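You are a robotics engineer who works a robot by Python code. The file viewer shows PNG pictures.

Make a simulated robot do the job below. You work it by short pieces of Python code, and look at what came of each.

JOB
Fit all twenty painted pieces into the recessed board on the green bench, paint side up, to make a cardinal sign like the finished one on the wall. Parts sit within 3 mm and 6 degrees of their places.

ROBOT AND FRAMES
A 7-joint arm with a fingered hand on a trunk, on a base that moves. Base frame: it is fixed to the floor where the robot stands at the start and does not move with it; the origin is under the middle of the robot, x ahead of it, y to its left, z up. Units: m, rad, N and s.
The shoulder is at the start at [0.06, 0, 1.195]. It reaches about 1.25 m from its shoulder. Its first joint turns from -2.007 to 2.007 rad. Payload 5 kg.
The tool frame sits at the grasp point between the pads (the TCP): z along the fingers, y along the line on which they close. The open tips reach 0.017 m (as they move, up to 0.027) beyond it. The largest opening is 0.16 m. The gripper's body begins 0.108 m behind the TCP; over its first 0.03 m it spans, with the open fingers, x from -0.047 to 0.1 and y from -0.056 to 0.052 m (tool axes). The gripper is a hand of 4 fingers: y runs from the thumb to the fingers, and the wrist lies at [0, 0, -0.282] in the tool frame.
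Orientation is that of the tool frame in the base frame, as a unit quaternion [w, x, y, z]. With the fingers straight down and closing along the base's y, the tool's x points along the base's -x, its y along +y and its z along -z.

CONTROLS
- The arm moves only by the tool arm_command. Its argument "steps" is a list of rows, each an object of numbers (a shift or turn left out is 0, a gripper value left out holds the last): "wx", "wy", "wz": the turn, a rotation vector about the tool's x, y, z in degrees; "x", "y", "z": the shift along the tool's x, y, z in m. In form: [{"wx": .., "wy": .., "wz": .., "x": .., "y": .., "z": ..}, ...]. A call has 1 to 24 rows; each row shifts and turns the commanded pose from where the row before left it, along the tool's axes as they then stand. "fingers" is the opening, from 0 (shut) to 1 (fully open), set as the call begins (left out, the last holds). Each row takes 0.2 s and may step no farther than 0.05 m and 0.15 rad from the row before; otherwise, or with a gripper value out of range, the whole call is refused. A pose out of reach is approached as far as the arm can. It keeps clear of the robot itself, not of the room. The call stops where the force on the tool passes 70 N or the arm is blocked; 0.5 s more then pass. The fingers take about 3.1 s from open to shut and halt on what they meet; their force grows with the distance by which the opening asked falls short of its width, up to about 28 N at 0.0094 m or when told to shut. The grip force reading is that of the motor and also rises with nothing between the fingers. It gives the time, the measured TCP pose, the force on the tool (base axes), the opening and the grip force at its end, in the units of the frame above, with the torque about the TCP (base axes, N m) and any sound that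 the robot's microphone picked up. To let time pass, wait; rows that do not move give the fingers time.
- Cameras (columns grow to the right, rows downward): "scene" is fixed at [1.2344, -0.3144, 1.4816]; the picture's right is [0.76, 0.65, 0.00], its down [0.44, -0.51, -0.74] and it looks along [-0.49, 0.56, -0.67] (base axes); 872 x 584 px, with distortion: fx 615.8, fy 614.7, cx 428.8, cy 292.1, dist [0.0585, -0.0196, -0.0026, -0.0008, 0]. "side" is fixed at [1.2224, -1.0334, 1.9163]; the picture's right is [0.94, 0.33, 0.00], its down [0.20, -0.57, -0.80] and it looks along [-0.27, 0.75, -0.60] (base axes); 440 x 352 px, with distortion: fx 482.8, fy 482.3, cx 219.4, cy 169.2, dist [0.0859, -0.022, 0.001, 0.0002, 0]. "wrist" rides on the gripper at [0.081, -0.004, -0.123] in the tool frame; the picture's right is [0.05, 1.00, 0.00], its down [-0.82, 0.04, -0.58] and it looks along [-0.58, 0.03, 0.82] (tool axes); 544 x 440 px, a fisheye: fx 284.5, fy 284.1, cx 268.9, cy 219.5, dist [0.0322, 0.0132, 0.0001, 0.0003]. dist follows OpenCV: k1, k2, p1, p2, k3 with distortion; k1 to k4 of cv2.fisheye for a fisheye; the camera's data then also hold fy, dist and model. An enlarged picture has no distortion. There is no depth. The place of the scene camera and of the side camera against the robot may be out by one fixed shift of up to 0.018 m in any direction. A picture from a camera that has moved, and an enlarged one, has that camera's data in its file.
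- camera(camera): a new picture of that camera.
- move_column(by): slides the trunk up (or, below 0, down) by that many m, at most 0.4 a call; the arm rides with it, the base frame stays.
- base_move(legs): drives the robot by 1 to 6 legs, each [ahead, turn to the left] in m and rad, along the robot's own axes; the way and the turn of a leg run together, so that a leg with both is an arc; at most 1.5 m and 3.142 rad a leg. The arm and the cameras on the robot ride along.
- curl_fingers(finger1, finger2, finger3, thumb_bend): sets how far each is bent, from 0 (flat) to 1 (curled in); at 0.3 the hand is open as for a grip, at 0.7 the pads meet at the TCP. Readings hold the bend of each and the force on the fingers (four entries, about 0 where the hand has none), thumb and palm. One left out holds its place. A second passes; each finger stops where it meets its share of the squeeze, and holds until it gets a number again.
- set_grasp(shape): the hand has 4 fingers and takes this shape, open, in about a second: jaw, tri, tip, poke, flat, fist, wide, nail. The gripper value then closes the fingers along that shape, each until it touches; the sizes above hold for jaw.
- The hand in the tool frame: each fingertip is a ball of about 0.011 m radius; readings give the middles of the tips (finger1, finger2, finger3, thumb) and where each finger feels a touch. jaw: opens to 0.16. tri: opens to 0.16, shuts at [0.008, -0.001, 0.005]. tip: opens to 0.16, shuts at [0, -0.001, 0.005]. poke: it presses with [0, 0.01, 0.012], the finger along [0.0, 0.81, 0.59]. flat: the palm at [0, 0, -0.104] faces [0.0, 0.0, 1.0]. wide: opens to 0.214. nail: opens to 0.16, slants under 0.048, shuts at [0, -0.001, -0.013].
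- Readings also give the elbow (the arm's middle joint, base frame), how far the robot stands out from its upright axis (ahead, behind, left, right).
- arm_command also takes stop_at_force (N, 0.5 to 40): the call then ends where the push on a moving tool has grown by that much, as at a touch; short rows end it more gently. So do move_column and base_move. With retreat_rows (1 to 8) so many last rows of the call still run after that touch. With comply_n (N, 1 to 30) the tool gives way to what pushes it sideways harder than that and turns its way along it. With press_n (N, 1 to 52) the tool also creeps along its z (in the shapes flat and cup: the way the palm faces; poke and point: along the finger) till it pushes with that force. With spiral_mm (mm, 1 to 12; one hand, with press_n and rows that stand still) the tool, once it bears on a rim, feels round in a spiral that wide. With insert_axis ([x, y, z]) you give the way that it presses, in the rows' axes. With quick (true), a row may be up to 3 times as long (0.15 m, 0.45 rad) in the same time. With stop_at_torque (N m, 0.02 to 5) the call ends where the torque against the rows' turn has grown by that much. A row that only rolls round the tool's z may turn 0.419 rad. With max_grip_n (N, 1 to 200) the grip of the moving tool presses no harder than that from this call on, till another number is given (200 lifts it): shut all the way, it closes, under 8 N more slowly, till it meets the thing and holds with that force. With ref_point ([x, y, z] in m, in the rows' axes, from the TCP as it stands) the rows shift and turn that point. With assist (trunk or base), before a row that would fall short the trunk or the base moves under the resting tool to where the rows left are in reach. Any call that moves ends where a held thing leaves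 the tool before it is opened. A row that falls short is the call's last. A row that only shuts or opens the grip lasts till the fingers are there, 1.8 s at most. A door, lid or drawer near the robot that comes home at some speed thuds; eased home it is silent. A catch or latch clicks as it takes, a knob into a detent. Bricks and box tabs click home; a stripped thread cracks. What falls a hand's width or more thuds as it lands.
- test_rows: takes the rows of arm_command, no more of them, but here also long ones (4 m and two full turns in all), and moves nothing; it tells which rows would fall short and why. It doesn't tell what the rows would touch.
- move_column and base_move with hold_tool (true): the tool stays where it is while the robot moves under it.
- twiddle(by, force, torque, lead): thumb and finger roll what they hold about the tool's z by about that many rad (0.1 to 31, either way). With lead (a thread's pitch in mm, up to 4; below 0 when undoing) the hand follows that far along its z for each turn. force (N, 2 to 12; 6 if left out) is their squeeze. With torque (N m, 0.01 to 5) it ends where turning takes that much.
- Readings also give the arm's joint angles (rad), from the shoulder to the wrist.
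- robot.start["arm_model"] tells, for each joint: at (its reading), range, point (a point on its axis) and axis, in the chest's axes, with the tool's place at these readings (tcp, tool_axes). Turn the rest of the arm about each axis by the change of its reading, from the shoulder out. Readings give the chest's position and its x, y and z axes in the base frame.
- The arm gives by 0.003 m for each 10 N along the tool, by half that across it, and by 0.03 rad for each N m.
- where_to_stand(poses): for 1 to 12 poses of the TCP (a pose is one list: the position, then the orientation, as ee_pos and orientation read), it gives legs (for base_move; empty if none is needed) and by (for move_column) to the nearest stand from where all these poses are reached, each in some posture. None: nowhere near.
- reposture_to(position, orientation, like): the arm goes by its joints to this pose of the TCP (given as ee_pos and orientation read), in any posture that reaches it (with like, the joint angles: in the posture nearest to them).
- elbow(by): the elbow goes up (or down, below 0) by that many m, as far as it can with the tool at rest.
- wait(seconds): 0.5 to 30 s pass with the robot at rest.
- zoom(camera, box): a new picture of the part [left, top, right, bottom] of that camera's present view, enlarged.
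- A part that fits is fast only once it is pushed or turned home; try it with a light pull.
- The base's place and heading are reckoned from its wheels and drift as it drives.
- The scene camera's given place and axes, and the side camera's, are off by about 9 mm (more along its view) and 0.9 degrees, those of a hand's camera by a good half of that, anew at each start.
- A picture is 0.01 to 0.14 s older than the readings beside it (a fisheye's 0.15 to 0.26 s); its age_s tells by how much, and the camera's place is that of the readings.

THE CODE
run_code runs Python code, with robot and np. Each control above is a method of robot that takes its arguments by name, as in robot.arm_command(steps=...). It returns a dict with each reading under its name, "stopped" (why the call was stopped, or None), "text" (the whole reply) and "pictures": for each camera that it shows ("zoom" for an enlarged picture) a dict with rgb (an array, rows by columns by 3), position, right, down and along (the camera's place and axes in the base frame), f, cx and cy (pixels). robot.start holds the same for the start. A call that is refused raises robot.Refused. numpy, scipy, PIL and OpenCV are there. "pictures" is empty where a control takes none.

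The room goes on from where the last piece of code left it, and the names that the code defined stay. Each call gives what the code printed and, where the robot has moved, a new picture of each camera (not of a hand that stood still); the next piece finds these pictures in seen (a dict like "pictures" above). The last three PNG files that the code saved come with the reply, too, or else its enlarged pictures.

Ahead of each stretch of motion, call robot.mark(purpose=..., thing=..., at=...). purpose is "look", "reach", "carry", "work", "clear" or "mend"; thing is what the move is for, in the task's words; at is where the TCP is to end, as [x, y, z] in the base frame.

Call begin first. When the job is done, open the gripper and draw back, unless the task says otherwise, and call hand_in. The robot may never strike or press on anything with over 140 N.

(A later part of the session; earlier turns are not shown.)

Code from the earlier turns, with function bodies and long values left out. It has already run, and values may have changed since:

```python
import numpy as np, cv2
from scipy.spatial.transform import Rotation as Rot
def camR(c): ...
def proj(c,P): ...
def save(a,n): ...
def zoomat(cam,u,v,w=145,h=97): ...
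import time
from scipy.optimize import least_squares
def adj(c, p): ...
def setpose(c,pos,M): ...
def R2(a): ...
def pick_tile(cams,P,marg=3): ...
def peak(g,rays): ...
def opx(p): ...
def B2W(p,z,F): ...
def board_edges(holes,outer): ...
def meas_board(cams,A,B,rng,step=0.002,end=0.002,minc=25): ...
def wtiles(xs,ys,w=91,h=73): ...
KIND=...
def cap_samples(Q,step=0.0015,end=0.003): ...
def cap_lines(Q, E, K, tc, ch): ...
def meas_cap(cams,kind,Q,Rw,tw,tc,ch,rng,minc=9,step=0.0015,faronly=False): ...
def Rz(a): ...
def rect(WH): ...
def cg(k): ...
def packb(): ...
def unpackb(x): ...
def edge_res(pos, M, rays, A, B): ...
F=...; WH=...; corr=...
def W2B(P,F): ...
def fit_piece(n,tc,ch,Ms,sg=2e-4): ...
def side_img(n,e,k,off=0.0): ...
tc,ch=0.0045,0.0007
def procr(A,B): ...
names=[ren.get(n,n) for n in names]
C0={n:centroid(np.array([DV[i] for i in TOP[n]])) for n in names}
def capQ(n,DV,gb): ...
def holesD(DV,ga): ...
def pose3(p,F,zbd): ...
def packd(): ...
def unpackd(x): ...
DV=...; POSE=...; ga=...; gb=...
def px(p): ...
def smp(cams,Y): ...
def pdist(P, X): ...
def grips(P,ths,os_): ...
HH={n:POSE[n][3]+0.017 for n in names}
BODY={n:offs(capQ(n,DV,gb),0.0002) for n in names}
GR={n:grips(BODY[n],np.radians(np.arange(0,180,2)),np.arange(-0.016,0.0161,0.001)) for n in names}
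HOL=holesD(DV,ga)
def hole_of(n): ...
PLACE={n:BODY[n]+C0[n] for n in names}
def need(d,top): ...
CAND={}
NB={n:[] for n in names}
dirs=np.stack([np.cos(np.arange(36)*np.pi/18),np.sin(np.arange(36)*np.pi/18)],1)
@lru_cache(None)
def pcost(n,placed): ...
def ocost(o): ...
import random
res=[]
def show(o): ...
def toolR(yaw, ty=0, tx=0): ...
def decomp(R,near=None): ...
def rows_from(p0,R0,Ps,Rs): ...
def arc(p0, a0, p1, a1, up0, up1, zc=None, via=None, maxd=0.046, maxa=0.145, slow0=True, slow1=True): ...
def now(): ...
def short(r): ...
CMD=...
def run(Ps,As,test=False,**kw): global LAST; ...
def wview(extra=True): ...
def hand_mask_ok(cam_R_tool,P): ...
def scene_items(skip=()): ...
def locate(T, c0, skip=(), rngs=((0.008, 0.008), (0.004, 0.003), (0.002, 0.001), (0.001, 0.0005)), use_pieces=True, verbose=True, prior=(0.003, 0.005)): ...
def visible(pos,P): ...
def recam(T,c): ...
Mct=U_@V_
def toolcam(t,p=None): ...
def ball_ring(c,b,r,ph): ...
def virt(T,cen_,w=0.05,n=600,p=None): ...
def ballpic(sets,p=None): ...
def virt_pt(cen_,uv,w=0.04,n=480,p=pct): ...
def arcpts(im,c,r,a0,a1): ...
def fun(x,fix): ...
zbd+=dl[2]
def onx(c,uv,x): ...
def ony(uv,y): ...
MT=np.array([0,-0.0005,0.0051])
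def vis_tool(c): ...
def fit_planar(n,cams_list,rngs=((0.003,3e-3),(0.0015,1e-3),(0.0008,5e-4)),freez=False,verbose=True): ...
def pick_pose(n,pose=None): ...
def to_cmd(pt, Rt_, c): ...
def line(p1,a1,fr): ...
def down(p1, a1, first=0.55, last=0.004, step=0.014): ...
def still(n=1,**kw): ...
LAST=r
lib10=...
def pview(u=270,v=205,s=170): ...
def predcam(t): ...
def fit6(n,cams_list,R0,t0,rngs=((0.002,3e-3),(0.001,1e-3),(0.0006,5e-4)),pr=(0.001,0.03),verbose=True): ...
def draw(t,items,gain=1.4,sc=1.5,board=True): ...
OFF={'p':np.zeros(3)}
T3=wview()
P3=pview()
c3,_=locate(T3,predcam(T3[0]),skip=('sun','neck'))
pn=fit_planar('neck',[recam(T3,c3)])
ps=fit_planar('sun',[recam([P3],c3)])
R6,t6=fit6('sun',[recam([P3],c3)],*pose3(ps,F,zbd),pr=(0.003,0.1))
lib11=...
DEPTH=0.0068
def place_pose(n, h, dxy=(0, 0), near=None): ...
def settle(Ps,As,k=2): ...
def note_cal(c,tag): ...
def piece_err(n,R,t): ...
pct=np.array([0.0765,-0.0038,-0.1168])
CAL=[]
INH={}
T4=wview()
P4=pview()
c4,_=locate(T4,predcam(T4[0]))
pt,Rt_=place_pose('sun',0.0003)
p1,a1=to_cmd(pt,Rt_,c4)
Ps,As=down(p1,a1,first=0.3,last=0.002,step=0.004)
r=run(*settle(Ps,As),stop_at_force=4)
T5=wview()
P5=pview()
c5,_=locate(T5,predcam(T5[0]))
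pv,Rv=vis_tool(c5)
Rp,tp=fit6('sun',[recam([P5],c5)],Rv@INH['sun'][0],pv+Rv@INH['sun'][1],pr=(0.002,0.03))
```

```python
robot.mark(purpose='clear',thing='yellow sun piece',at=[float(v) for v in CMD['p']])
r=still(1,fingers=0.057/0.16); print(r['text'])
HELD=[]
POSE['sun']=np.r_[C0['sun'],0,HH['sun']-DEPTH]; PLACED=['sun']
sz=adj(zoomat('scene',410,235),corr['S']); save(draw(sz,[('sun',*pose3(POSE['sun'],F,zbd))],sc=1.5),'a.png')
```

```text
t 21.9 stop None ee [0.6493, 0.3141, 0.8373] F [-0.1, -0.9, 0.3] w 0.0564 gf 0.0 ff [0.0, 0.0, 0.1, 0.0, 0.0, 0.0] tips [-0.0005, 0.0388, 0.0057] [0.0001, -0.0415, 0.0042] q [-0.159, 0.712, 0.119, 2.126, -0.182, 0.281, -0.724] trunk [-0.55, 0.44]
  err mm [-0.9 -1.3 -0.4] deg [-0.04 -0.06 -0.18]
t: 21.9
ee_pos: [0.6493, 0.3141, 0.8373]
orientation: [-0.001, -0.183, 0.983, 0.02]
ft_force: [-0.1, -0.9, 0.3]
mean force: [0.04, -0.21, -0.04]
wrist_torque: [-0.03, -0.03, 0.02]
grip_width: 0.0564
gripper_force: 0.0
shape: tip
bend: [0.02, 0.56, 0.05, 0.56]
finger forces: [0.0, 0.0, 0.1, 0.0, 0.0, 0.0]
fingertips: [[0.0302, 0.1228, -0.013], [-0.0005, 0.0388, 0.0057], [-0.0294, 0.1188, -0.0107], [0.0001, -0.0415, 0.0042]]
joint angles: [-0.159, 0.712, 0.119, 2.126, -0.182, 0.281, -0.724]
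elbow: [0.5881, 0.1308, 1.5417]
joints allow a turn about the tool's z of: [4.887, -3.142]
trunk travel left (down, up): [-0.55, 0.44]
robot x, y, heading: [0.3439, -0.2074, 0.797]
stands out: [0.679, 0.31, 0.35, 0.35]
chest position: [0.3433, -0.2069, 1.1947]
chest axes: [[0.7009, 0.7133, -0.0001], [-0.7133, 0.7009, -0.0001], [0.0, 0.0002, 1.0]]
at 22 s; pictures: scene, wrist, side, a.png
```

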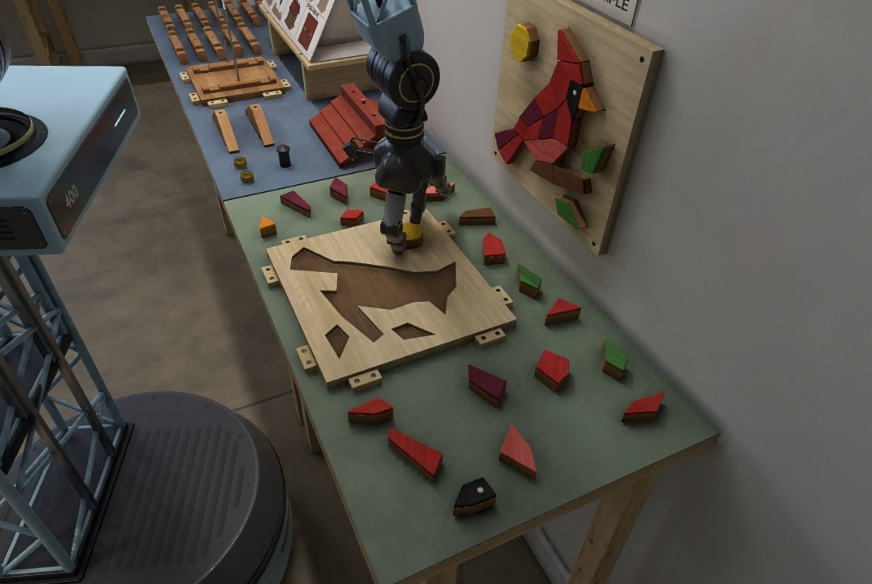

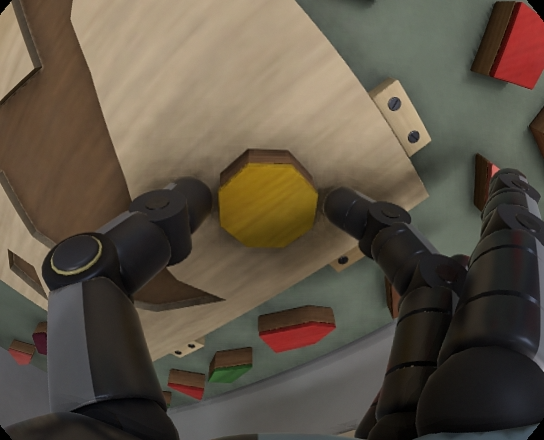

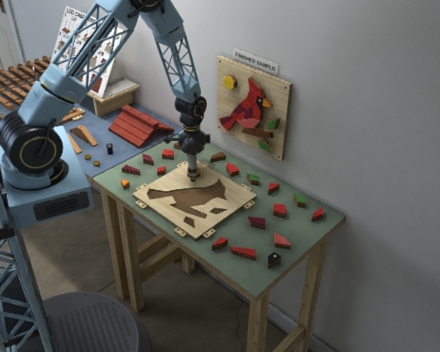

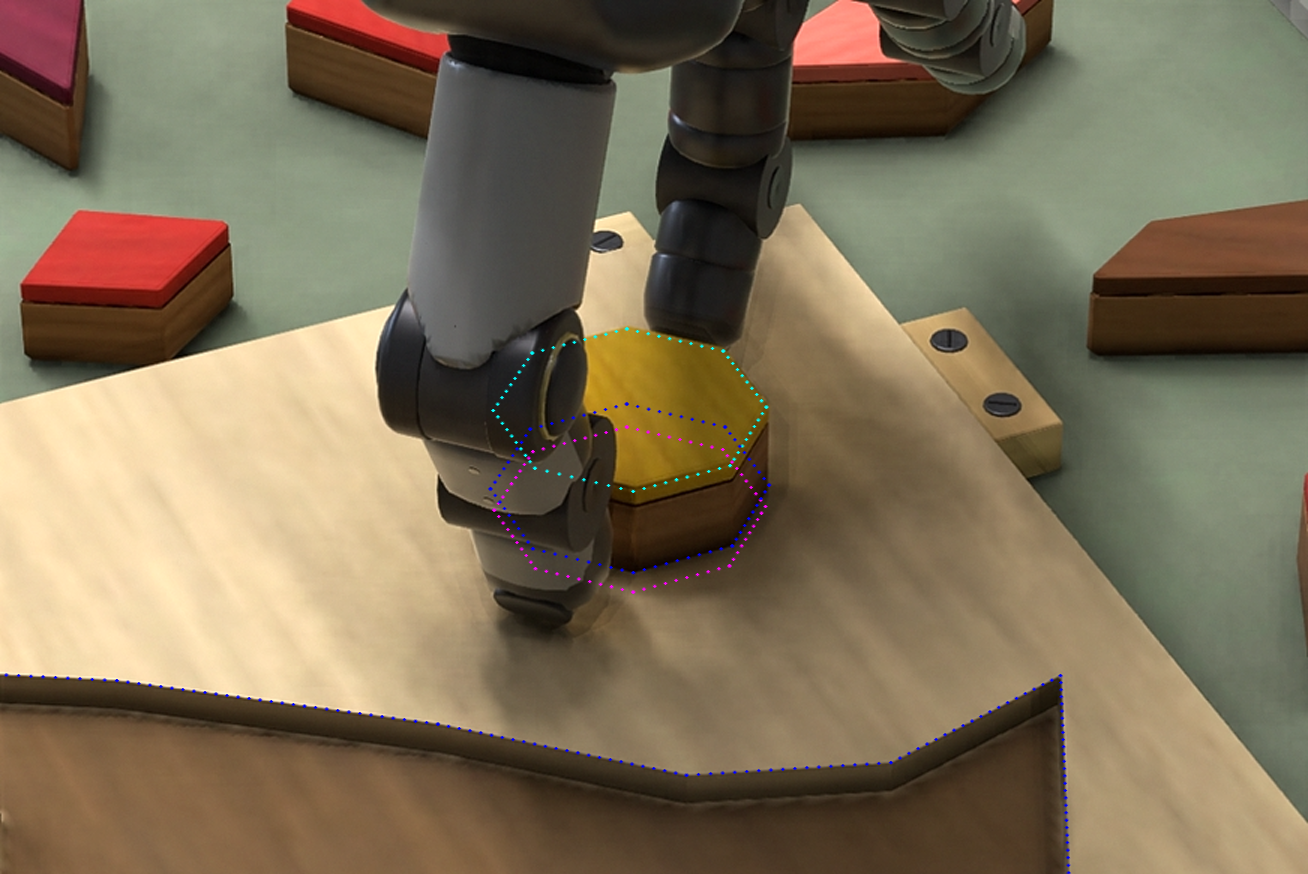

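```python
lib12=r'''
def hand_spheres(w,spare=(0.109,-0.002)):
    S=[]
    def chain(pts,x=0):
        for (y0,z0,r0),(y1,z1,r1) in zip(pts[:-1],pts[1:]):
            for t in np.linspace(0,1,4): S.append((x,y0+t*(y1-y0),z0+t*(z1-z0),r0+t*(r1-r0)))
    k=0.066-w
    chain([(-(w/2+0.013),0.0039,0.0125),(-0.052+0.3*k,-0.021+0.08*k,0.014),(-0.066+0.12*k,-0.059,0.017),(-0.042,-0.105,0.017)])
    chain([(w/2+0.0105,0.0063,0.011),(0.057-0.33*k,-0.018+0.1*k,0.013),(0.064-0.15*k,-0.054,0.014),(0.04,-0.1,0.014)])
    for x in (-0.03,0.03): chain([(spare[0],spare[1],0.011),(spare[0]-0.008,spare[1]-0.027,0.013),(0.082,-0.062,0.014),(0.04,-0.1,0.014)],x)
    for z in (-0.125,-0.15):
        for x,y in [(-0.03,0.032),(0.03,0.032),(0,0.032),(-0.032,0),(0.032,0),(-0.03,-0.02),(0.03,-0.02),(-0.018,-0.038),(0.018,-0.038)]: S.append((x,y,z,0.02))
        for y in (-0.012,0.012): S.append((-0.055,y,z-0.008,0.012))
    S+=[(0.088,-0.004,-0.135,0.02),(0.06,0,-0.14,0.015),(0,0,-0.19,0.04),(0,0,-0.23,0.045),(0,0,-0.282,0.068)]
    return np.array(S)
def prism_clear(P,top,X,r):
    d=np.maximum(pdist(P,X[:,:2])[0],0); dz=np.maximum(X[:,2]-top,0); return (np.hypot(d,dz)-r)
def boxP(x0,x1,y0,y1): return np.array([[x0,y0],[x1,y0],[x1,y1],[x0,y1]])
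CLEATS=[boxP(-0.119,-0.073,0.15,0.168),boxP(0.075,0.12,0.15,0.168),boxP(-0.119,-0.073,-0.168,-0.15),boxP(0.075,0.12,-0.168,-0.15),boxP(-0.178,-0.16,0.07,0.118),boxP(0.16,0.178,0.07,0.118),boxP(-0.178,-0.16,-0.12,-0.07),boxP(0.16,0.178,-0.12,-0.07)]
def to_bench(Pw): return np.c_[W2B(Pw,F),Pw[:,2]-(zbd-0.017)]   # z over the bench top
def static_clear(X,r):
    low=X[:,2]-r<0.08; Xl,rl=X[low],r[low]; c=np.full(len(X),1.0)
    cl=Xl[:,2]-rl
    if low.any():
        dout=np.maximum(pdist(rect(WH),Xl[:,:2])[0],0); din=np.maximum(-np.min([pdist(P,Xl[:,:2])[0] for P in HOL.values()],0),0)
        cl=np.minimum(cl,np.hypot(dout+din,np.maximum(Xl[:,2]-0.017,0))-rl); cl=np.minimum(cl,np.hypot(dout,np.maximum(Xl[:,2]-0.0102,0))-rl)
        for P in CLEATS: cl=np.minimum(cl,prism_clear(P,0.015,Xl,rl))
        cl=np.minimum(cl,prism_clear(boxP(-0.6,-0.35,0.04,0.27),0.07,Xl,rl)); cl=np.minimum(cl,prism_clear(boxP(-0.6,-0.375,-0.15,0.04),0.05,Xl,rl)); c[low]=cl
    wall=0.297-X[:,1]-r
    smp=np.sqrt(np.maximum(0.26-X[:,1],0)**2+np.maximum(np.abs(X[:,0])-0.15,0)**2+np.maximum(0.105-X[:,2],0)**2)-r
    smp2=np.sqrt(np.maximum(0.279-X[:,1],0)**2+np.maximum(np.abs(X[:,0])-0.163,0)**2+np.maximum(0.094-X[:,2],0)**2)-r
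    return c,np.minimum(np.minimum(wall,smp),smp2)
def poly_of(n,p): return BODY[n]@R2(p[2]).T+p[:2]
def placed_pose(n): return np.r_[C0[n],0,HH[n]-DEPTH]
'''
open('lib.py','a').write(lib12); exec(lib12)
rest=[n for n in names if n!='sun']
SH=W2B(np.array([0.3434+0.06*0.7009,-0.207+0.06*0.7133]),F); print(SH)
def azim(p): return np.degrees(np.arctan2(p[1]-SH[1],p[0]-SH[0]))
def base_grips(n):
    g=CAND[n]; sel=[]
    # keep the best grip for each pattern of blocking neighbours and each 15 deg of direction
    key={}
    for i in np.argsort(g['gc']):
        k=(tuple(np.where(g['dn'][:,i]>0.005)[0]),int(g['j1'][i]) ,int(g['j2'][i]),int(np.degrees(g['th'][i])//12))
        key.setdefault(k,i)
    return list(key.values())
OPT={}
t0=time.time()
for n in rest:
    g=CAND[n]; out=[]; nearwall=POSE[n][1]>0.19
    for i in base_grips(n):
        w=g['w'][i]; mid=(g['b1'][i]+g['b2'][i])/2; tx0=-np.degrees(0.0024/(w+0.0235))
        Sp=np.vstack([hand_spheres(w),hand_spheres(w+0.012,(0.12,-0.01))[:24]]); Sq=np.vstack([hand_spheres(w),hand_spheres(w+0.005)[:24]])
        for fl in (0,180):
            yaw=np.degrees(g['th'][i])+fl; ypick=yaw+np.degrees(POSE[n][2]); az=azim(POSE[n]); rel=(ypick-az+172)%360-172
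            az2=azim(C0[n]); rel2=(yaw-az2+172)%360-172
            if rel<-150 or rel>178 or rel2<-150 or rel2>178: continue
            for ty in ((0,10,15,20,25,30,-15,-20,-25,-30) if nearwall else (0,10,-10)):
                for dtx in ((0,-3,4,7) if nearwall else (0,-3)):
                    tx=tx0+dtx; dz=0.002+abs(np.radians(dtx))*(w+0.0235)/2
                    Rp_=toolR(ypick,ty,tx); M=B2W(POSE[n][:2]+R2(POSE[n][2])@mid,zbd+POSE[n][3]-dz,F)
                    X=to_bench(M+(Sp[:,:3]-MT)@Rp_.T); c,cw=static_clear(X,Sp[:,3])
                    if c.min()<0.002 or cw.min()<0.006: continue
                    Rq=toolR(yaw,ty,tx); M2=B2W(C0[n]+mid,zbd-DEPTH+HH[n]-dz,F); X2=to_bench(M2+(Sq[:,:3]-MT)@Rq.T); c2_,cw2=static_clear(X2,Sq[:,3])
                    if cw2.min()<0.01: continue
                    lo=X[:,2]<0.06; lo2=X2[:,2]<0.07
                    cp=np.array([prism_clear(poly_of(m,POSE[m]),POSE[m][3]+0.017,X[lo],Sp[lo,3]).min() if m!=n else 1 for m in names])
                    cq=np.array([prism_clear(PLACE[m],HH[m]+0.0102,X[lo],Sp[lo,3]).min() if m!=n else 1 for m in names])
                    # lift needed at the place, by each obstacle
                    def lift(P,top):
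                        d=np.maximum(pdist(P,X2[lo2,:2])[0],0); r_=Sq[lo2,3]+0.0007; return np.max(np.where(d<r_,top+np.sqrt(np.maximum(r_*r_-d*d,0))-X2[lo2,2],0))
                    lq=np.array([lift(PLACE[m],HH[m]+0.0102) if m!=n else 0 for m in names]); lp=np.array([lift(poly_of(m,POSE[m]),POSE[m][3]+0.017) if m!=n else 0 for m in names])
                    out.append(dict(i=i,w=w,mid=mid,yaw=yaw,ty=ty,tx=tx,dz=dz,ypick=az+rel,yplace=az2+rel2,rel=rel,rel2=rel2,l0=max(0,0.0005-c2_.min()),cs=c.min(),cw=cw.min(),cp=cp,cq=cq,lq=np.maximum(lq,0),lp=np.maximum(lp,0),
                        c=g['gc'][i]+0.008*abs(ty)+0.05*abs(dtx)+0.5*np.exp(-(cw.min()-0.006)/0.004)+0.3*np.exp(-(c.min()-0.002)/0.001)+0.0015*abs(az+rel-az2-rel2)+0.3*(max(rel,rel2)>168)))
    OPT[n]=out; print(n,len(base_grips(n)),len(out),round(time.time()-t0))
```

```text
[-0.13306955 -0.46518405]
branchR 7 8 2
belly2 14 114 8
branchL 4 8 10
breast 5 0 11
leafD 1 0 11
crest 1 3 12
leafU 2 26 13
wingR 5 115 17
neck 8 91 20
wingP1 10 110 23
belly1 9 90 25
mask 5 60 27
tailR 3 15 27
head 5 35 28
back 12 52 30
wingP2 11 30 31
rump 7 0 31
tailP 2 2 31
beak 1 6 31
at 22 s; pictures: none, as the robot has not moved
```

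```python
def diag(n,i,fl,ty,dtx,op=0.008,spare=(0.109,-0.002),g=None):
    g=g or CAND[n]; w=g['w'][i]; mid=(g['b1'][i]+g['b2'][i])/2; tx=-np.degrees(0.0024/(w+0.0235))+dtx; dz=0.002+abs(np.radians(dtx))*(w+0.0235)/2
    Sp=np.vstack([hand_spheres(w,spare),hand_spheres(w+op,(0.12,-0.01))[:24]]); yp=np.degrees(g['th'][i]+POSE[n][2])+fl
    M=B2W(POSE[n][:2]+R2(POSE[n][2])@mid,zbd+POSE[n][3]-dz,F); X=to_bench(M+(Sp[:,:3]-MT)@toolR(yp,ty,tx).T); c,cw=static_clear(X,Sp[:,3])
    print(n,'th',round(np.degrees(g['th'][i])),'fa',round(g['fa'][i]),'yaw',round(yp%360),'rel',round((yp-azim(POSE[n])+172)%360-172),'ty',ty,'dtx',dtx,'low',round(c.min()*1000,1),Sp[c.argmin()].round(3),'wall',round(cw.min()*1000,1),Sp[cw.argmin()].round(3))
for i in base_grips('rump')[:4]:
    for fl in (0,180): diag('rump',i,fl,0,0)
for n in ('breast','leafD'):
    for i in base_grips(n)[:2]:
        for fl in (0,180):
            if not 180<(np.degrees(CAND[n]['th'][i]+POSE[n][2])+fl)%360<300 and n=='leafD': continue
            for ty,dtx in ((0,0),(0,5),(15,0),(-15,0),(-25,0),(-25,4),(25,0)): diag(n,i,fl,ty,dtx)
```

```text
rump th 84 fa 3 yaw 329 rel -128 ty 0 dtx 0 low -1.0 [ 0.     0.034 -0.001  0.012] wall 143.2 [ 0.088 -0.004 -0.135  0.02 ]
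rump th 84 fa 3 yaw 149 rel 52 ty 0 dtx 0 low -2.7 [ 0.    -0.035 -0.004  0.013] wall 183.0 [-0.055  0.012 -0.133  0.012]
rump th 84 fa 3 yaw 329 rel -128 ty 0 dtx 0 low -0.7 [ 0.     0.034 -0.001  0.012] wall 144.1 [ 0.088 -0.004 -0.135  0.02 ]
rump th 84 fa 3 yaw 149 rel 52 ty 0 dtx 0 low -2.4 [ 0.    -0.035 -0.004  0.013] wall 183.9 [-0.055  0.012 -0.133  0.012]
rump th 156 fa 5 yaw 41 rel -56 ty 0 dtx 0 low 1.1 [ 0.     0.035 -0.001  0.012] wall 150.4 [ 0.03   0.101 -0.029  0.013]
rump th 156 fa 5 yaw 221 rel 124 ty 0 dtx 0 low -0.5 [ 0.    -0.036 -0.004  0.013] wall 171.3 [ 0.     0.    -0.282  0.068]
rump th 82 fa 6 yaw 327 rel -130 ty 0 dtx 0 low -0.6 [ 0.     0.034 -0.001  0.012] wall 144.4 [ 0.088 -0.004 -0.135  0.02 ]
rump th 82 fa 6 yaw 147 rel 50 ty 0 dtx 0 low -2.3 [ 0.    -0.035 -0.004  0.013] wall 183.6 [-0.055  0.012 -0.133  0.012]
breast th 0 fa 3 yaw 67 rel -12 ty 0 dtx 0 low 8.3 [ 0.    -0.034  0.004  0.012] wall -33.1 [ 0.03   0.109 -0.002  0.011]
breast th 0 fa 3 yaw 67 rel -12 ty 0 dtx 5 low 4.7 [0.    0.032 0.006 0.011] wall -33.7 [ 0.03   0.109 -0.002  0.011]
breast th 0 fa 3 yaw 67 rel -12 ty 15 dtx 0 low 8.2 [ 0.    -0.034  0.004  0.012] wall -33.8 [ 0.03   0.109 -0.002  0.011]
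breast th 0 fa 3 yaw 67 rel -12 ty -15 dtx 0 low 8.2 [ 0.    -0.034  0.004  0.012] wall -31.7 [ 0.03   0.109 -0.002  0.011]
breast th 0 fa 3 yaw 67 rel -12 ty -25 dtx 0 low 8.1 [ 0.    -0.034  0.004  0.012] wall -30.4 [ 0.03   0.109 -0.002  0.011]
breast th 0 fa 3 yaw 67 rel -12 ty -25 dtx 4 low -1.4 [-0.03   0.109 -0.002  0.011] wall -31.7 [ 0.03   0.109 -0.002  0.011]
breast th 0 fa 3 yaw 67 rel -12 ty 25 dtx 0 low 8.1 [ 0.    -0.034  0.004  0.012] wall -52.6 [ 0.     0.    -0.282  0.068]
breast th 0 fa 3 yaw 247 rel 168 ty 0 dtx 0 low 4.6 [-0.03   0.109 -0.002  0.011] wall -25.4 [ 0.     0.    -0.282  0.068]
breast th 0 fa 3 yaw 247 rel 168 ty 0 dtx 5 low -7.5 [-0.03   0.109 -0.002  0.011] wall -10.0 [ 0.    -0.056 -0.074  0.017]
breast th 0 fa 3 yaw 247 rel 168 ty 15 dtx 0 low -3.4 [ 0.03   0.109 -0.002  0.011] wall -5.1 [ 0.    -0.056 -0.074  0.017]
breast th 0 fa 3 yaw 247 rel 168 ty -15 dtx 0 low -3.4 [-0.03   0.109 -0.002  0.011] wall -53.9 [ 0.     0.    -0.282  0.068]
breast th 0 fa 3 yaw 247 rel 168 ty -25 dtx 0 low -8.8 [-0.03   0.109 -0.002  0.011] wall -68.0 [ 0.     0.    -0.282  0.068]
breast th 0 fa 3 yaw 247 rel 168 ty -25 dtx 4 low -11.0 [-0.03   0.109 -0.002  0.011] wall -54.7 [ 0.     0.    -0.282  0.068]
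breast th 0 fa 3 yaw 247 rel 168 ty 25 dtx 0 low -8.8 [ 0.03   0.109 -0.002  0.011] wall 1.8 [ 0.    -0.056 -0.074  0.017]
breast th 178 fa 6 yaw 245 rel 166 ty 0 dtx 0 low 4.6 [-0.03   0.109 -0.002  0.011] wall -25.3 [ 0.     0.    -0.282  0.068]
breast th 178 fa 6 yaw 245 rel 166 ty 0 dtx 5 low -7.5 [-0.03   0.109 -0.002  0.011] wall -9.5 [ 0.    -0.056 -0.074  0.017]
breast th 178 fa 6 yaw 245 rel 166 ty 15 dtx 0 low -3.4 [ 0.03   0.109 -0.002  0.011] wall -4.2 [ 0.    -0.056 -0.074  0.017]
breast th 178 fa 6 yaw 245 rel 166 ty -15 dtx 0 low -3.4 [-0.03   0.109 -0.002  0.011] wall -56.1 [ 0.     0.    -0.282  0.068]
breast th 178 fa 6 yaw 245 rel 166 ty -25 dtx 0 low -8.8 [-0.03   0.109 -0.002  0.011] wall -68.0 [ 0.     0.    -0.282  0.068]
breast th 178 fa 6 yaw 245 rel 166 ty -25 dtx 4 low -11.0 [-0.03   0.109 -0.002  0.011] wall -58.7 [ 0.     0.    -0.282  0.068]
breast th 178 fa 6 yaw 245 rel 166 ty 25 dtx 0 low -8.8 [ 0.03   0.109 -0.002  0.011] wall 3.1 [ 0.    -0.056 -0.074  0.017]
breast th 178 fa 6 yaw 65 rel -14 ty 0 dtx 0 low 8.3 [ 0.    -0.034  0.004  0.012] wall -32.6 [ 0.03   0.109 -0.002  0.011]
breast th 178 fa 6 yaw 65 rel -14 ty 0 dtx 5 low 4.7 [0.    0.032 0.006 0.011] wall -33.1 [ 0.03   0.109 -0.002  0.011]
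breast th 178 fa 6 yaw 65 rel -14 ty 15 dtx 0 low 8.2 [ 0.    -0.034  0.004  0.012] wall -36.2 [ 0.     0.    -0.282  0.068]
breast th 178 fa 6 yaw 65 rel -14 ty -15 dtx 0 low 8.2 [ 0.    -0.034  0.004  0.012] wall -31.1 [ 0.03   0.109 -0.002  0.011]
breast th 178 fa 6 yaw 65 rel -14 ty -25 dtx 0 low 8.1 [ 0.    -0.034  0.004  0.012] wall -29.7 [ 0.03   0.109 -0.002  0.011]
breast th 178 fa 6 yaw 65 rel -14 ty -25 dtx 4 low -1.4 [-0.03   0.109 -0.002  0.011] wall -31.0 [ 0.03   0.109 -0.002  0.011]
breast th 178 fa 6 yaw 65 rel -14 ty 25 dtx 0 low 8.1 [ 0.    -0.034  0.004  0.012] wall -56.6 [ 0.     0.    -0.282  0.068]
leafD th 40 fa 13 yaw 232 rel 161 ty 0 dtx 0 low 7.5 [-0.03   0.109 -0.002  0.011] wall -31.6 [ 0.     0.    -0.282  0.068]
leafD th 40 fa 13 yaw 232 rel 161 ty 0 dtx 5 low -4.5 [-0.03   0.109 -0.002  0.011] wall -12.3 [ 0.    -0.056 -0.074  0.017]
leafD th 40 fa 13 yaw 232 rel 161 ty 15 dtx 0 low -0.5 [ 0.03   0.109 -0.002  0.011] wall -3.7 [ 0.    -0.056 -0.074  0.017]
leafD th 40 fa 13 yaw 232 rel 161 ty -15 dtx 0 low -0.5 [-0.03   0.109 -0.002  0.011] wall -68.0 [ 0.     0.    -0.282  0.068]
leafD th 40 fa 13 yaw 232 rel 161 ty -25 dtx 0 low -5.8 [-0.03   0.109 -0.002  0.011] wall -68.0 [ 0.     0.    -0.282  0.068]
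leafD th 40 fa 13 yaw 232 rel 161 ty -25 dtx 4 low -11.0 [-0.03   0.109 -0.002  0.011] wall -68.0 [ 0.     0.    -0.282  0.068]
leafD th 40 fa 13 yaw 232 rel 161 ty 25 dtx 0 low -5.8 [ 0.03   0.109 -0.002  0.011] wall 8.3 [ 0.    -0.056 -0.074  0.017]
at 22 s; pictures: none, as the robot has not moved
```

```python
cwr=toolcam(seen['wrist'])
print('56: thumb distal',onx(cwr,(157,204),0.0145).round(4),'mid',onx(cwr,(76,255),0.018).round(4),'finger distal',onx(cwr,(388,213),0.013).round(4),'mid',onx(cwr,(443,270),0.014).round(4))
print('45: thumb distal',onx(cwr,(166,202),0.0145).round(4),'mid',onx(cwr,(84,251),0.018).round(4),'finger distal',onx(cwr,(378,212),0.013).round(4),'mid',onx(cwr,(436,267),0.014).round(4))
print('66: thumb distal',onx(cwr,(148,203),0.0145).round(4),'mid',onx(cwr,(70,257),0.018).round(4),'finger distal',onx(cwr,(398,213),0.013).round(4),'mid',onx(cwr,(450,272),0.014).round(4))
lib13=r'''
def hand_spheres(w,spare=(0.109,-0.002)):
    S=[]
    def chain(pts,x=0):
        for (y0,z0,r0),(y1,z1,r1) in zip(pts[:-1],pts[1:]):
            for t in np.linspace(0,1,4): S.append((x,y0+t*(y1-y0),z0+t*(z1-z0),r0+t*(r1-r0)))
    k=0.066-w
    chain([(-(w/2+0.013),0.0039,0.0125),(-0.052+0.38*k,-0.021+0.03*k,0.0135),(-0.066+0.27*k,-0.059+0.08*k,0.016),(-0.042,-0.105,0.016)])
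    chain([(w/2+0.0105,0.0063,0.011),(0.057-0.42*k,-0.018+0.05*k,0.012),(0.064-0.27*k,-0.054+0.1*k,0.014),(0.04,-0.1,0.014)])
    for x in (-0.03,0.03): chain([(spare[0],spare[1],0.011),(spare[0]-0.008,spare[1]-0.027,0.013),(0.082,-0.062,0.014),(0.04,-0.1,0.014)],x)
    for z in (-0.125,-0.15):
        for x,y in [(-0.03,0.032),(0.03,0.032),(0,0.032),(-0.032,0),(0.032,0),(-0.03,-0.02),(0.03,-0.02),(-0.018,-0.038),(0.018,-0.038)]: S.append((x,y,z,0.02))
        for y in (-0.012,0.012): S.append((-0.055,y,z-0.008,0.012))
    S+=[(0.088,-0.004,-0.135,0.02),(0.06,0,-0.14,0.015),(0,0,-0.19,0.04),(0,0,-0.23,0.045),(0,0,-0.282,0.068)]
    return np.array(S)
def static_clear(X,r):
    low=X[:,2]-r<0.08; Xl,rl=X[low],r[low]; c=np.full(len(X),1.0)
    cl=Xl[:,2]-rl
    if low.any():
        dout=np.maximum(pdist(rect(WH),Xl[:,:2])[0],0); din=np.maximum(-np.min([pdist(P,Xl[:,:2])[0] for P in HOL.values()],0),0)
        cl=np.minimum(cl,np.hypot(dout+din,np.maximum(Xl[:,2]-0.017,0))-rl); cl=np.minimum(cl,np.hypot(dout,np.maximum(Xl[:,2]-0.0102,0))-rl)
        for P in CLEATS: cl=np.minimum(cl,prism_clear(P,0.015,Xl,rl))
        cl=np.minimum(cl,prism_clear(boxP(-0.6,-0.35,0.04,0.27),0.07,Xl,rl)); cl=np.minimum(cl,prism_clear(boxP(-0.6,-0.375,-0.15,0.04),0.05,Xl,rl)); c[low]=cl
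    w=0.297-X[:,1]-r; k=X[:,1]+r>0.22
    if k.any():
        Xs=np.c_[X[k,0],X[k,2]-0.2465,0.28-X[k,1]]; ws=prism_clear(rect(WH),0.001,Xs,r[k])
        for P,h in ((HOL['bird'],0.018),(HOL['sun'],0.021),(HOL['leafD'],0.021),(HOL['leafU'],0.021)): ws=np.minimum(ws,prism_clear(P,h,Xs,r[k]))
        w[k]=np.minimum(w[k],ws)
    return c,np.minimum(w,np.where(k,1,0.26-X[:,1]-r))
'''
open('lib.py','a').write(lib13); exec(lib13)
def addc(n,k):
    g=GR[n]; g={a:b[k] for a,b in g.items()}; g['gc']=(g['fa']/20)**2*0.5+(g['com']/0.005)**2*0.25+0.5; return g
g=GR['breast']; k=(g['w']>0.06)&(g['fa']<6)&(g['com']<0.004); gv=addc('breast',k); print([(round(np.degrees(a)),round(o*1000),round(f,1),round(c*1000,1),round(m*1000,1),round(m2*1000,1)) for a,o,f,c,m,m2 in zip(gv['th'],gv['o'],gv['fa'],gv['com'],gv['m1'],gv['m2'])])
i=int(np.argmin(gv['gc']))
for fl in (0,180):
    for ty in (8,12,16,-15,-20,-25): diag('breast',i,fl,ty,0,spare=(0.118,-0.009),g=gv)
for ty,dtx in ((12,0),(16,0),(20,0),(12,2)):
    diag('breast',base_grips('breast')[0],180,ty,dtx,spare=(0.114,-0.006)); diag('leafD',base_grips('leafD')[0],0,ty,dtx,spare=(0.114,-0.006));diag('leafD',base_grips('leafD')[0],180,ty,dtx,spare=(0.114,-0.006))
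print([{k:(round(v,3) if np.ndim(v)==0 else '') for k,v in o.items()} for o in OPT['tailP']])
```

```text
56: thumb distal [ 0.0145 -0.0476 -0.0205] mid [ 0.018  -0.064  -0.0583] finger distal [ 0.013   0.0523 -0.0169] mid [ 0.014   0.0615 -0.0541]
45: thumb distal [ 0.0145 -0.0441 -0.0187] mid [ 0.018 -0.062 -0.056] finger distal [ 0.013   0.0475 -0.0166] mid [ 0.014   0.0591 -0.0525]
66: thumb distal [ 0.0145 -0.0519 -0.02  ] mid [ 0.018  -0.0658 -0.0595] finger distal [ 0.013   0.0576 -0.0165] mid [ 0.014   0.0641 -0.0552]
[(98, -3, np.float64(2.7), np.float64(3.1), np.float64(0.0), np.float64(12.1)), (100, -3, np.float64(5.7), np.float64(3.9), np.float64(0.0), np.float64(10.8)), (96, -2, np.float64(3.8), np.float64(1.8), np.float64(0.0), np.float64(14.4)), (98, -2, np.float64(4.0), np.float64(2.5), np.float64(0.0), np.float64(13.1)), (94, -1, np.float64(5.4), np.float64(0.4), np.float64(0.0), np.float64(16.8)), (96, -1, np.float64(2.4), np.float64(1.2), np.float64(0.0), np.float64(15.4)), (94, 0, np.float64(2.3), np.float64(0.2), np.float64(0.0), np.float64(17.8)), (92, 1, np.float64(4.4), np.float64(1.6), np.float64(0.0), np.float64(17.0)), (92, 2, np.float64(5.3), np.float64(2.1), np.float64(0.0), np.float64(16.0))]
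breast th 94 fa 2 yaw 161 rel 82 ty 8 dtx 0 low 8.3 [ 0.    -0.049  0.004  0.012] wall 5.7 [-0.055  0.012 -0.133  0.012]
breast th 94 fa 2 yaw 161 rel 82 ty 12 dtx 0 low 8.3 [ 0.    -0.049  0.004  0.012] wall 12.0 [-0.03   0.082 -0.062  0.014]
breast th 94 fa 2 yaw 161 rel 82 ty 16 dtx 0 low 8.3 [ 0.    -0.049  0.004  0.012] wall 13.8 [-0.03   0.082 -0.062  0.014]
breast th 94 fa 2 yaw 161 rel 82 ty -15 dtx 0 low 8.3 [ 0.    -0.049  0.004  0.012] wall -68.0 [ 0.     0.    -0.282  0.068]
breast th 94 fa 2 yaw 161 rel 82 ty -20 dtx 0 low 8.3 [ 0.    -0.049  0.004  0.012] wall -69.9 [ 0.     0.    -0.282  0.068]
breast th 94 fa 2 yaw 161 rel 82 ty -25 dtx 0 low 8.2 [ 0.    -0.049  0.004  0.012] wall -91.9 [ 0.     0.    -0.282  0.068]
breast th 94 fa 2 yaw 341 rel -98 ty 8 dtx 0 low 8.3 [ 0.    -0.049  0.004  0.012] wall -53.3 [ 0.     0.    -0.282  0.068]
breast th 94 fa 2 yaw 341 rel -98 ty 12 dtx 0 low 8.3 [ 0.    -0.049  0.004  0.012] wall -68.0 [ 0.     0.    -0.282  0.068]
breast th 94 fa 2 yaw 341 rel -98 ty 16 dtx 0 low 8.3 [ 0.    -0.049  0.004  0.012] wall -68.0 [ 0.     0.    -0.282  0.068]
breast th 94 fa 2 yaw 341 rel -98 ty -15 dtx 0 low 2.0 [-0.03   0.118 -0.009  0.011] wall -14.9 [ 0.088 -0.004 -0.135  0.02 ]
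breast th 94 fa 2 yaw 341 rel -98 ty -20 dtx 0 low -0.8 [-0.03   0.118 -0.009  0.011] wall -1.7 [ 0.088 -0.004 -0.135  0.02 ]
breast th 94 fa 2 yaw 341 rel -98 ty -25 dtx 0 low -3.7 [-0.03   0.118 -0.009  0.011] wall 11.8 [ 0.088 -0.004 -0.135  0.02 ]
breast th 0 fa 3 yaw 247 rel 168 ty 12 dtx 0 low 2.3 [ 0.03   0.114 -0.006  0.011] wall -0.8 [-0.018 -0.038 -0.125  0.02 ]
leafD th 40 fa 13 yaw 232 rel 161 ty 12 dtx 0 low 5.2 [ 0.03   0.114 -0.006  0.011] wall 6.3 [-0.055 -0.012 -0.133  0.012]
leafD th 40 fa 13 yaw 52 rel -19 ty 12 dtx 0 low 9.4 [ 0.    -0.034  0.004  0.012] wall -48.0 [ 0.     0.    -0.282  0.068]
breast th 0 fa 3 yaw 247 rel 168 ty 16 dtx 0 low 0.1 [ 0.03   0.114 -0.006  0.011] wall 3.1 [-0.018 -0.038 -0.125  0.02 ]
leafD th 40 fa 13 yaw 232 rel 161 ty 16 dtx 0 low 3.0 [ 0.03   0.114 -0.006  0.011] wall 12.6 [-0.055 -0.012 -0.133  0.012]
leafD th 40 fa 13 yaw 52 rel -19 ty 16 dtx 0 low 9.4 [ 0.    -0.034  0.004  0.012] wall -60.0 [ 0.     0.    -0.282  0.068]
breast th 0 fa 3 yaw 247 rel 168 ty 20 dtx 0 low -2.1 [ 0.03   0.114 -0.006  0.011] wall 7.2 [-0.018 -0.038 -0.125  0.02 ]
leafD th 40 fa 13 yaw 232 rel 161 ty 20 dtx 0 low 0.8 [ 0.03   0.114 -0.006  0.011] wall 16.4 [ 0.    -0.06  -0.057  0.016]
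leafD th 40 fa 13 yaw 52 rel -19 ty 20 dtx 0 low 9.4 [ 0.    -0.034  0.004  0.012] wall -68.0 [ 0.     0.    -0.282  0.068]
breast th 0 fa 3 yaw 247 rel 168 ty 12 dtx 2 low -2.7 [ 0.03   0.114 -0.006  0.011] wall 3.4 [-0.018 -0.038 -0.125  0.02 ]
leafD th 40 fa 13 yaw 232 rel 161 ty 12 dtx 2 low 0.3 [ 0.03   0.114 -0.006  0.011] wall 9.4 [ 0.    -0.048 -0.089  0.016]
leafD th 40 fa 13 yaw 52 rel -19 ty 12 dtx 2 low 9.4 [ 0.    -0.034  0.004  0.012] wall -55.8 [ 0.     0.    -0.282  0.068]
[{'i': np.int64(53), 'w': np.float64(0.022), 'mid': '', 'yaw': np.float64(132.0), 'ty': 0, 'tx': np.float64(-2.994), 'dz': np.float64(0.002), 'ypick': np.float64(112.868), 'yplace': np.float64(132.0), 'rel': np.float64(2.281), 'rel2': np.float64(45.804), 'l0': np.float64(0.001), 'cs': np.float64(0.002), 'cw': np.float64(0.236), 'cp': '', 'cq': '', 'lq': '', 'lp': '', 'c': np.float64(0.535)}, {'i': np.int64(53), 'w': np.float64(0.022), 'mid': '', 'yaw': np.float64(132.0), 'ty': 10, 'tx': np.float64(-2.994), 'dz': np.float64(0.002), 'ypick': np.float64(112.868), 'yplace': np.float64(132.0), 'rel': np.float64(2.281), 'rel2': np.float64(45.804), 'l0': np.float64(0.001), 'cs': np.float64(0.002), 'cw': np.float64(0.237), 'cp': '', 'cq': '', 'lq': '', 'lp': '', 'c': np.float64(0.603)}]
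at 22 s; pictures: none, as the robot has not moved
```

```python
for a in ('th','o','b1','b2','fa','m','m1','m2','j1','j2','com','w','gc'): CAND['breast'][a]=np.concatenate([CAND['breast'][a],gv[a][i:i+1]])
CAND['breast']['dn']=np.hstack([CAND['breast']['dn'],np.full((20,1),0.02)])
def base_grips(n):
    g=CAND[n]; key={}
    for i in np.argsort(g['gc']):
        k=(tuple(np.where(g['dn'][:,i]>0.005)[0]),int(g['j1'][i]),int(g['j2'][i]),int(np.degrees(g['th'][i])//10),int(round(g['o'][i]/0.004)) if n in('rump','tailP','crest','leafD','head','tailR') else 0)
        key.setdefault(k,i)
    return list(key.values())
def build(n,spf,op=0.008):
    g=CAND[n]; out=[]; nearwall=POSE[n][1]>0.19
    for i in base_grips(n):
        w=g['w'][i]; mid=(g['b1'][i]+g['b2'][i])/2; tx0=-np.degrees(0.0024/(w+0.0235)); sp=spf(w)
        Sp=np.vstack([hand_spheres(w,sp),hand_spheres(w+op,(0.12,-0.01))[:24]]); Sq=np.vstack([hand_spheres(w,sp),hand_spheres(w+0.005)[:24]])
        for fl in (0,180):
            yaw=np.degrees(g['th'][i])+fl; ypick=yaw+np.degrees(POSE[n][2]); az=azim(POSE[n]); rel=(ypick-az+172)%360-172
            az2=azim(C0[n]); rel2=(yaw-az2+172)%360-172
            if rel<-150 or rel>178 or rel2<-150 or rel2>178: continue
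            for ty in ((0,8,12,16,20,25,-16,-20,-25) if nearwall else (0,8,-8)):
                for dtx in (0,-3):
                    tx=tx0+dtx; dz=0.002+abs(np.radians(dtx))*(w+0.0235)/2
                    Rp_=toolR(ypick,ty,tx); M=B2W(POSE[n][:2]+R2(POSE[n][2])@mid,zbd+POSE[n][3]-dz,F)
                    X=to_bench(M+(Sp[:,:3]-MT)@Rp_.T); c,cw=static_clear(X,Sp[:,3])
                    if c.min()<0.001 or cw.min()<0.006: continue
                    Rq=toolR(yaw,ty,tx); M2=B2W(C0[n]+mid,zbd-DEPTH+HH[n]-dz,F); X2=to_bench(M2+(Sq[:,:3]-MT)@Rq.T); c2_,cw2=static_clear(X2,Sq[:,3])
                    if cw2.min()<0.01: continue
                    lo=X[:,2]<0.06; lo2=X2[:,2]<0.07
                    cp=np.array([prism_clear(poly_of(m,POSE[m]),POSE[m][3]+0.017,X[lo],Sp[lo,3]).min() if m!=n else 1 for m in names])
                    cq=np.array([prism_clear(PLACE[m],HH[m]+0.0102,X[lo],Sp[lo,3]).min() if m!=n else 1 for m in names])
                    def lift(P,top):
                        d=np.maximum(pdist(P,X2[lo2,:2])[0],0); r_=Sq[lo2,3]+0.0007; return np.max(np.where(d<r_,top+np.sqrt(np.maximum(r_*r_-d*d,0))-X2[lo2,2],0))
                    lq=np.array([lift(PLACE[m],HH[m]+0.0102) if m!=n else 0 for m in names]); lp=np.array([lift(poly_of(m,POSE[m]),POSE[m][3]+0.017) if m!=n else 0 for m in names])
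                    out.append(dict(i=i,w=w,mid=mid,yaw=yaw,ty=ty,tx=tx,dz=dz,ypick=az+rel,yplace=az2+rel2,rel=rel,rel2=rel2,l0=max(0,0.0005-c2_.min()),cs=c.min(),cw=cw.min(),cp=cp,cq=cq,lq=np.maximum(lq,0),lp=np.maximum(lp,0),
                        c=g['gc'][i]+0.008*abs(ty)+0.05*abs(dtx)+0.5*np.exp(-(cw.min()-0.006)/0.004)+0.5*np.exp(-(c.min()-0.001)/0.001)+0.0015*abs(az+rel-az2-rel2)+0.3*(max(rel,rel2)>168)))
    return out
spf=lambda w:(0.112,-0.004) if w<0.045 else (0.116,-0.007)
for n in rest: OPT[n]=build(n,spf)
print({n:len(OPT[n]) for n in rest})
def prep():
    global OA,_pc
    OA={n:{k:np.array([o[k] for o in OPT[n]]) for k in ('cp','cq','lq','lp','l0','c','ypick','yplace')} for n in rest if n not in PLACED}; _pc={}
def pcost2(n,mask):
    key=(n,mask)
    if key in _pc: return _pc[key]
    A=OA[n]; pl=np.array([(mask>>j)&1 for j in range(20)],bool)
    cl=np.where(pl,A['cq'],A['cp']).min(1); d=np.maximum(np.where(pl,A['lq'],A['lp']).max(1),A['l0'])
    Ns=[v for w,v,l in NB[n] if w!='wall' and pl[names.index(w)]]; free=np.mean((dirs@np.array(Ns).T).max(1)<0.35) if Ns else 1.0
    anch=any(w=='wall' or pl[names.index(w)] for w,v,l in NB[n])
    c=A['c']+np.where(d>0.0045,0.6+(0.5+3*free)*np.clip((d-0.005)/0.008,0,2)+3*(d>0.0175),d*40)+np.minimum(1.0*np.exp(-(cl-0.001)/0.001),5)+(0 if anch else 0.3)
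    i=int(np.argmin(c)); _pc[key]=(c[i],i,d[i],free,cl[i]); return _pc[key]
def ocost2(o,y0):
    m=sum(1<<names.index(n) for n in PLACED); t=0
    for n in o:
        c,i=pcost2(n,m)[:2]; t+=c+0.0012*abs(OA[n]['ypick'][i]-y0); y0=OA[n]['yplace'][i]; m|=1<<names.index(n)
    return t
def show2(o):
    m=sum(1<<names.index(n) for n in PLACED); out={}
    for n in o:
        c,i,d,fr,cl=pcost2(n,m); m|=1<<names.index(n); q=OPT[n][i]; g=CAND[n]; j=q['i']; out[n]=dict(q,drop=d)
        print(f"{n:8s} c {c:.2f} drop {d*1000:4.1f} free {fr:.2f} fa {g['fa'][j]:2.0f} w {q['w']*1000:.0f} com {g['com'][j]*1000:.1f} m {g['m'][j]*1000:4.1f} pick {q['ypick']:4.0f} place {q['yplace']:4.0f} ty {q['ty']} tx {q['tx']:.1f} clear pcs {cl*1000:.1f} stat {q['cs']*1000:.1f} wall {q['cw']*1000:.0f}")
    return out
def anneal(o0,trials=3,its=6000,T0=0.6):
    res=[]
    for trial in range(trials):
        o=o0[:]; c=ocost2(o,CMD['a'][0]); N=len(o); best=(c,o)
        for it in range(its):
            T=T0*(1-it/its)**2+0.002; p=o[:]; x=p.pop(random.randrange(N)); p.insert(random.randrange(N),x); c2=ocost2(p,CMD['a'][0])
            if c2<c or random.random()<np.exp((c-c2)/T):
                o,c=p,c2
                if c<best[0]: best=(c,o)
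        res.append(best)
    res.sort(); print([round(float(c),2) for c,o in res]); return res[0][1]
if all(len(OPT[n]) for n in rest):
    prep(); ORDER=anneal(res[0][1]+['leafU','leafD']); PLAN=show2(ORDER)
```

```text
{'branchR': 5, 'belly2': 199, 'branchL': 8, 'breast': 9, 'leafD': 12, 'crest': 13, 'leafU': 28, 'wingR': 87, 'neck': 108, 'wingP1': 78, 'belly1': 90, 'mask': 60, 'tailR': 150, 'head': 60, 'back': 64, 'wingP2': 36, 'rump': 68, 'tailP': 0, 'beak': 6}
at 22 s; pictures: none, as the robot has not moved
```

```python
lib13=lib13.replace("boxP(-0.6,-0.35,0.04,0.27),0.07","boxP(-0.6,-0.356,0.048,0.27),0.07").replace("boxP(-0.6,-0.375,-0.15,0.04),0.05","boxP(-0.6,-0.378,-0.15,0.048),0.05")
open('lib.py','a').write(lib13); exec(lib13)
OPT['tailP']=build('tailP',spf); print(len(OPT['tailP']))
prep(); ORDER=anneal(res[0][1]+['leafU','leafD']); PLAN=show2(ORDER)
```

```text
48
[19.73, 20.75, 21.29]
leafD    c 1.25 drop  0.0 free 1.00 fa 13 w 34 com 3.9 m  4.6 pick  232 place   40 ty 20 tx -5.4 clear pcs 16.7 stat 3.2 wall 14
back     c 0.44 drop  0.0 free 1.00 fa  5 w 43 com 0.1 m 13.9 pick   42 place  236 ty -8 tx -2.1 clear pcs 7.0 stat 3.5 wall 46
beak     c 1.02 drop  0.0 free 1.00 fa 24 w 19 com 0.3 m 11.5 pick  273 place   82 ty 0 tx -3.3 clear pcs 36.7 stat 9.9 wall 310
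leafU    c 0.67 drop  0.0 free 1.00 fa 12 w 31 com 2.1 m  5.5 pick  223 place  114 ty 12 tx -2.5 clear pcs 4.7 stat 10.8 wall 15
breast   c 0.93 drop  0.0 free 1.00 fa  2 w 65 com 0.2 m  0.0 pick  161 place   94 ty 12 tx -1.6 clear pcs 3.2 stat 8.3 wall 12
crest    c 0.84 drop  0.0 free 1.00 fa 20 w 23 com 0.3 m 11.5 pick   12 place   84 ty -25 tx -2.9 clear pcs 27.4 stat 10.1 wall 20
tailP    c 0.24 drop  1.2 free 1.00 fa  9 w 22 com 0.5 m 29.5 pick  109 place  128 ty 0 tx -3.0 clear pcs 4.4 stat 4.4 wall 195
head     c 1.02 drop  0.0 free 0.61 fa 20 w 26 com 3.7 m  3.6 pick  133 place   50 ty 0 tx -2.8 clear pcs 9.5 stat 9.3 wall 251
neck     c 0.28 drop  0.3 free 0.08 fa  8 w 42 com 0.6 m  8.4 pick   44 place  -12 ty 8 tx -2.1 clear pcs 6.3 stat 8.7 wall 39
belly1   c 0.30 drop  0.0 free 0.61 fa 14 w 33 com 0.5 m  9.2 pick  -73 place  -48 ty 0 tx -2.4 clear pcs 11.3 stat 6.4 wall 152
mask     c 1.27 drop 15.3 free 0.00 fa  0 w 27 com 1.0 m  9.5 pick   -3 place   -4 ty 0 tx -2.7 clear pcs 18.1 stat 8.7 wall 200
tailR    c 1.32 drop  1.7 free 0.61 fa 21 w 73 com 4.1 m  4.6 pick   41 place  246 ty 0 tx -1.4 clear pcs 80.8 stat 4.0 wall 236
branchR  c 1.30 drop  2.7 free 1.00 fa 16 w 75 com 3.7 m  9.5 pick  279 place  194 ty -16 tx -1.4 clear pcs 31.5 stat 5.7 wall 10
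rump     c 0.79 drop  2.5 free 0.61 fa 11 w 30 com 2.8 m  8.1 pick  225 place  -20 ty 0 tx -2.6 clear pcs 32.0 stat 3.3 wall 165
belly2   c 0.54 drop  0.0 free 0.61 fa  4 w 33 com 0.4 m  8.0 pick  208 place  -66 ty 0 tx -2.4 clear pcs 42.7 stat 5.2 wall 14
wingP1   c 0.16 drop  2.0 free 0.22 fa  6 w 29 com 0.2 m 20.4 pick  -62 place  -42 ty 0 tx -2.6 clear pcs 96.2 stat 7.1 wall 134
wingP2   c 1.59 drop 14.0 free 0.06 fa  8 w 33 com 0.8 m  6.9 pick   60 place  124 ty 0 tx -2.5 clear pcs 91.0 stat 7.7 wall 112
wingR    c 1.45 drop 14.2 free 0.00 fa  8 w 23 com 0.7 m 10.0 pick  167 place  124 ty 0 tx -3.0 clear pcs 208.0 stat 6.6 wall 12
branchL  c 3.01 drop 13.4 free 0.36 fa 14 w 25 com 0.8 m 20.2 pick  168 place  110 ty 25 tx -2.8 clear pcs 82.4 stat 5.3 wall 10
at 22 s; pictures: none, as the robot has not moved
```

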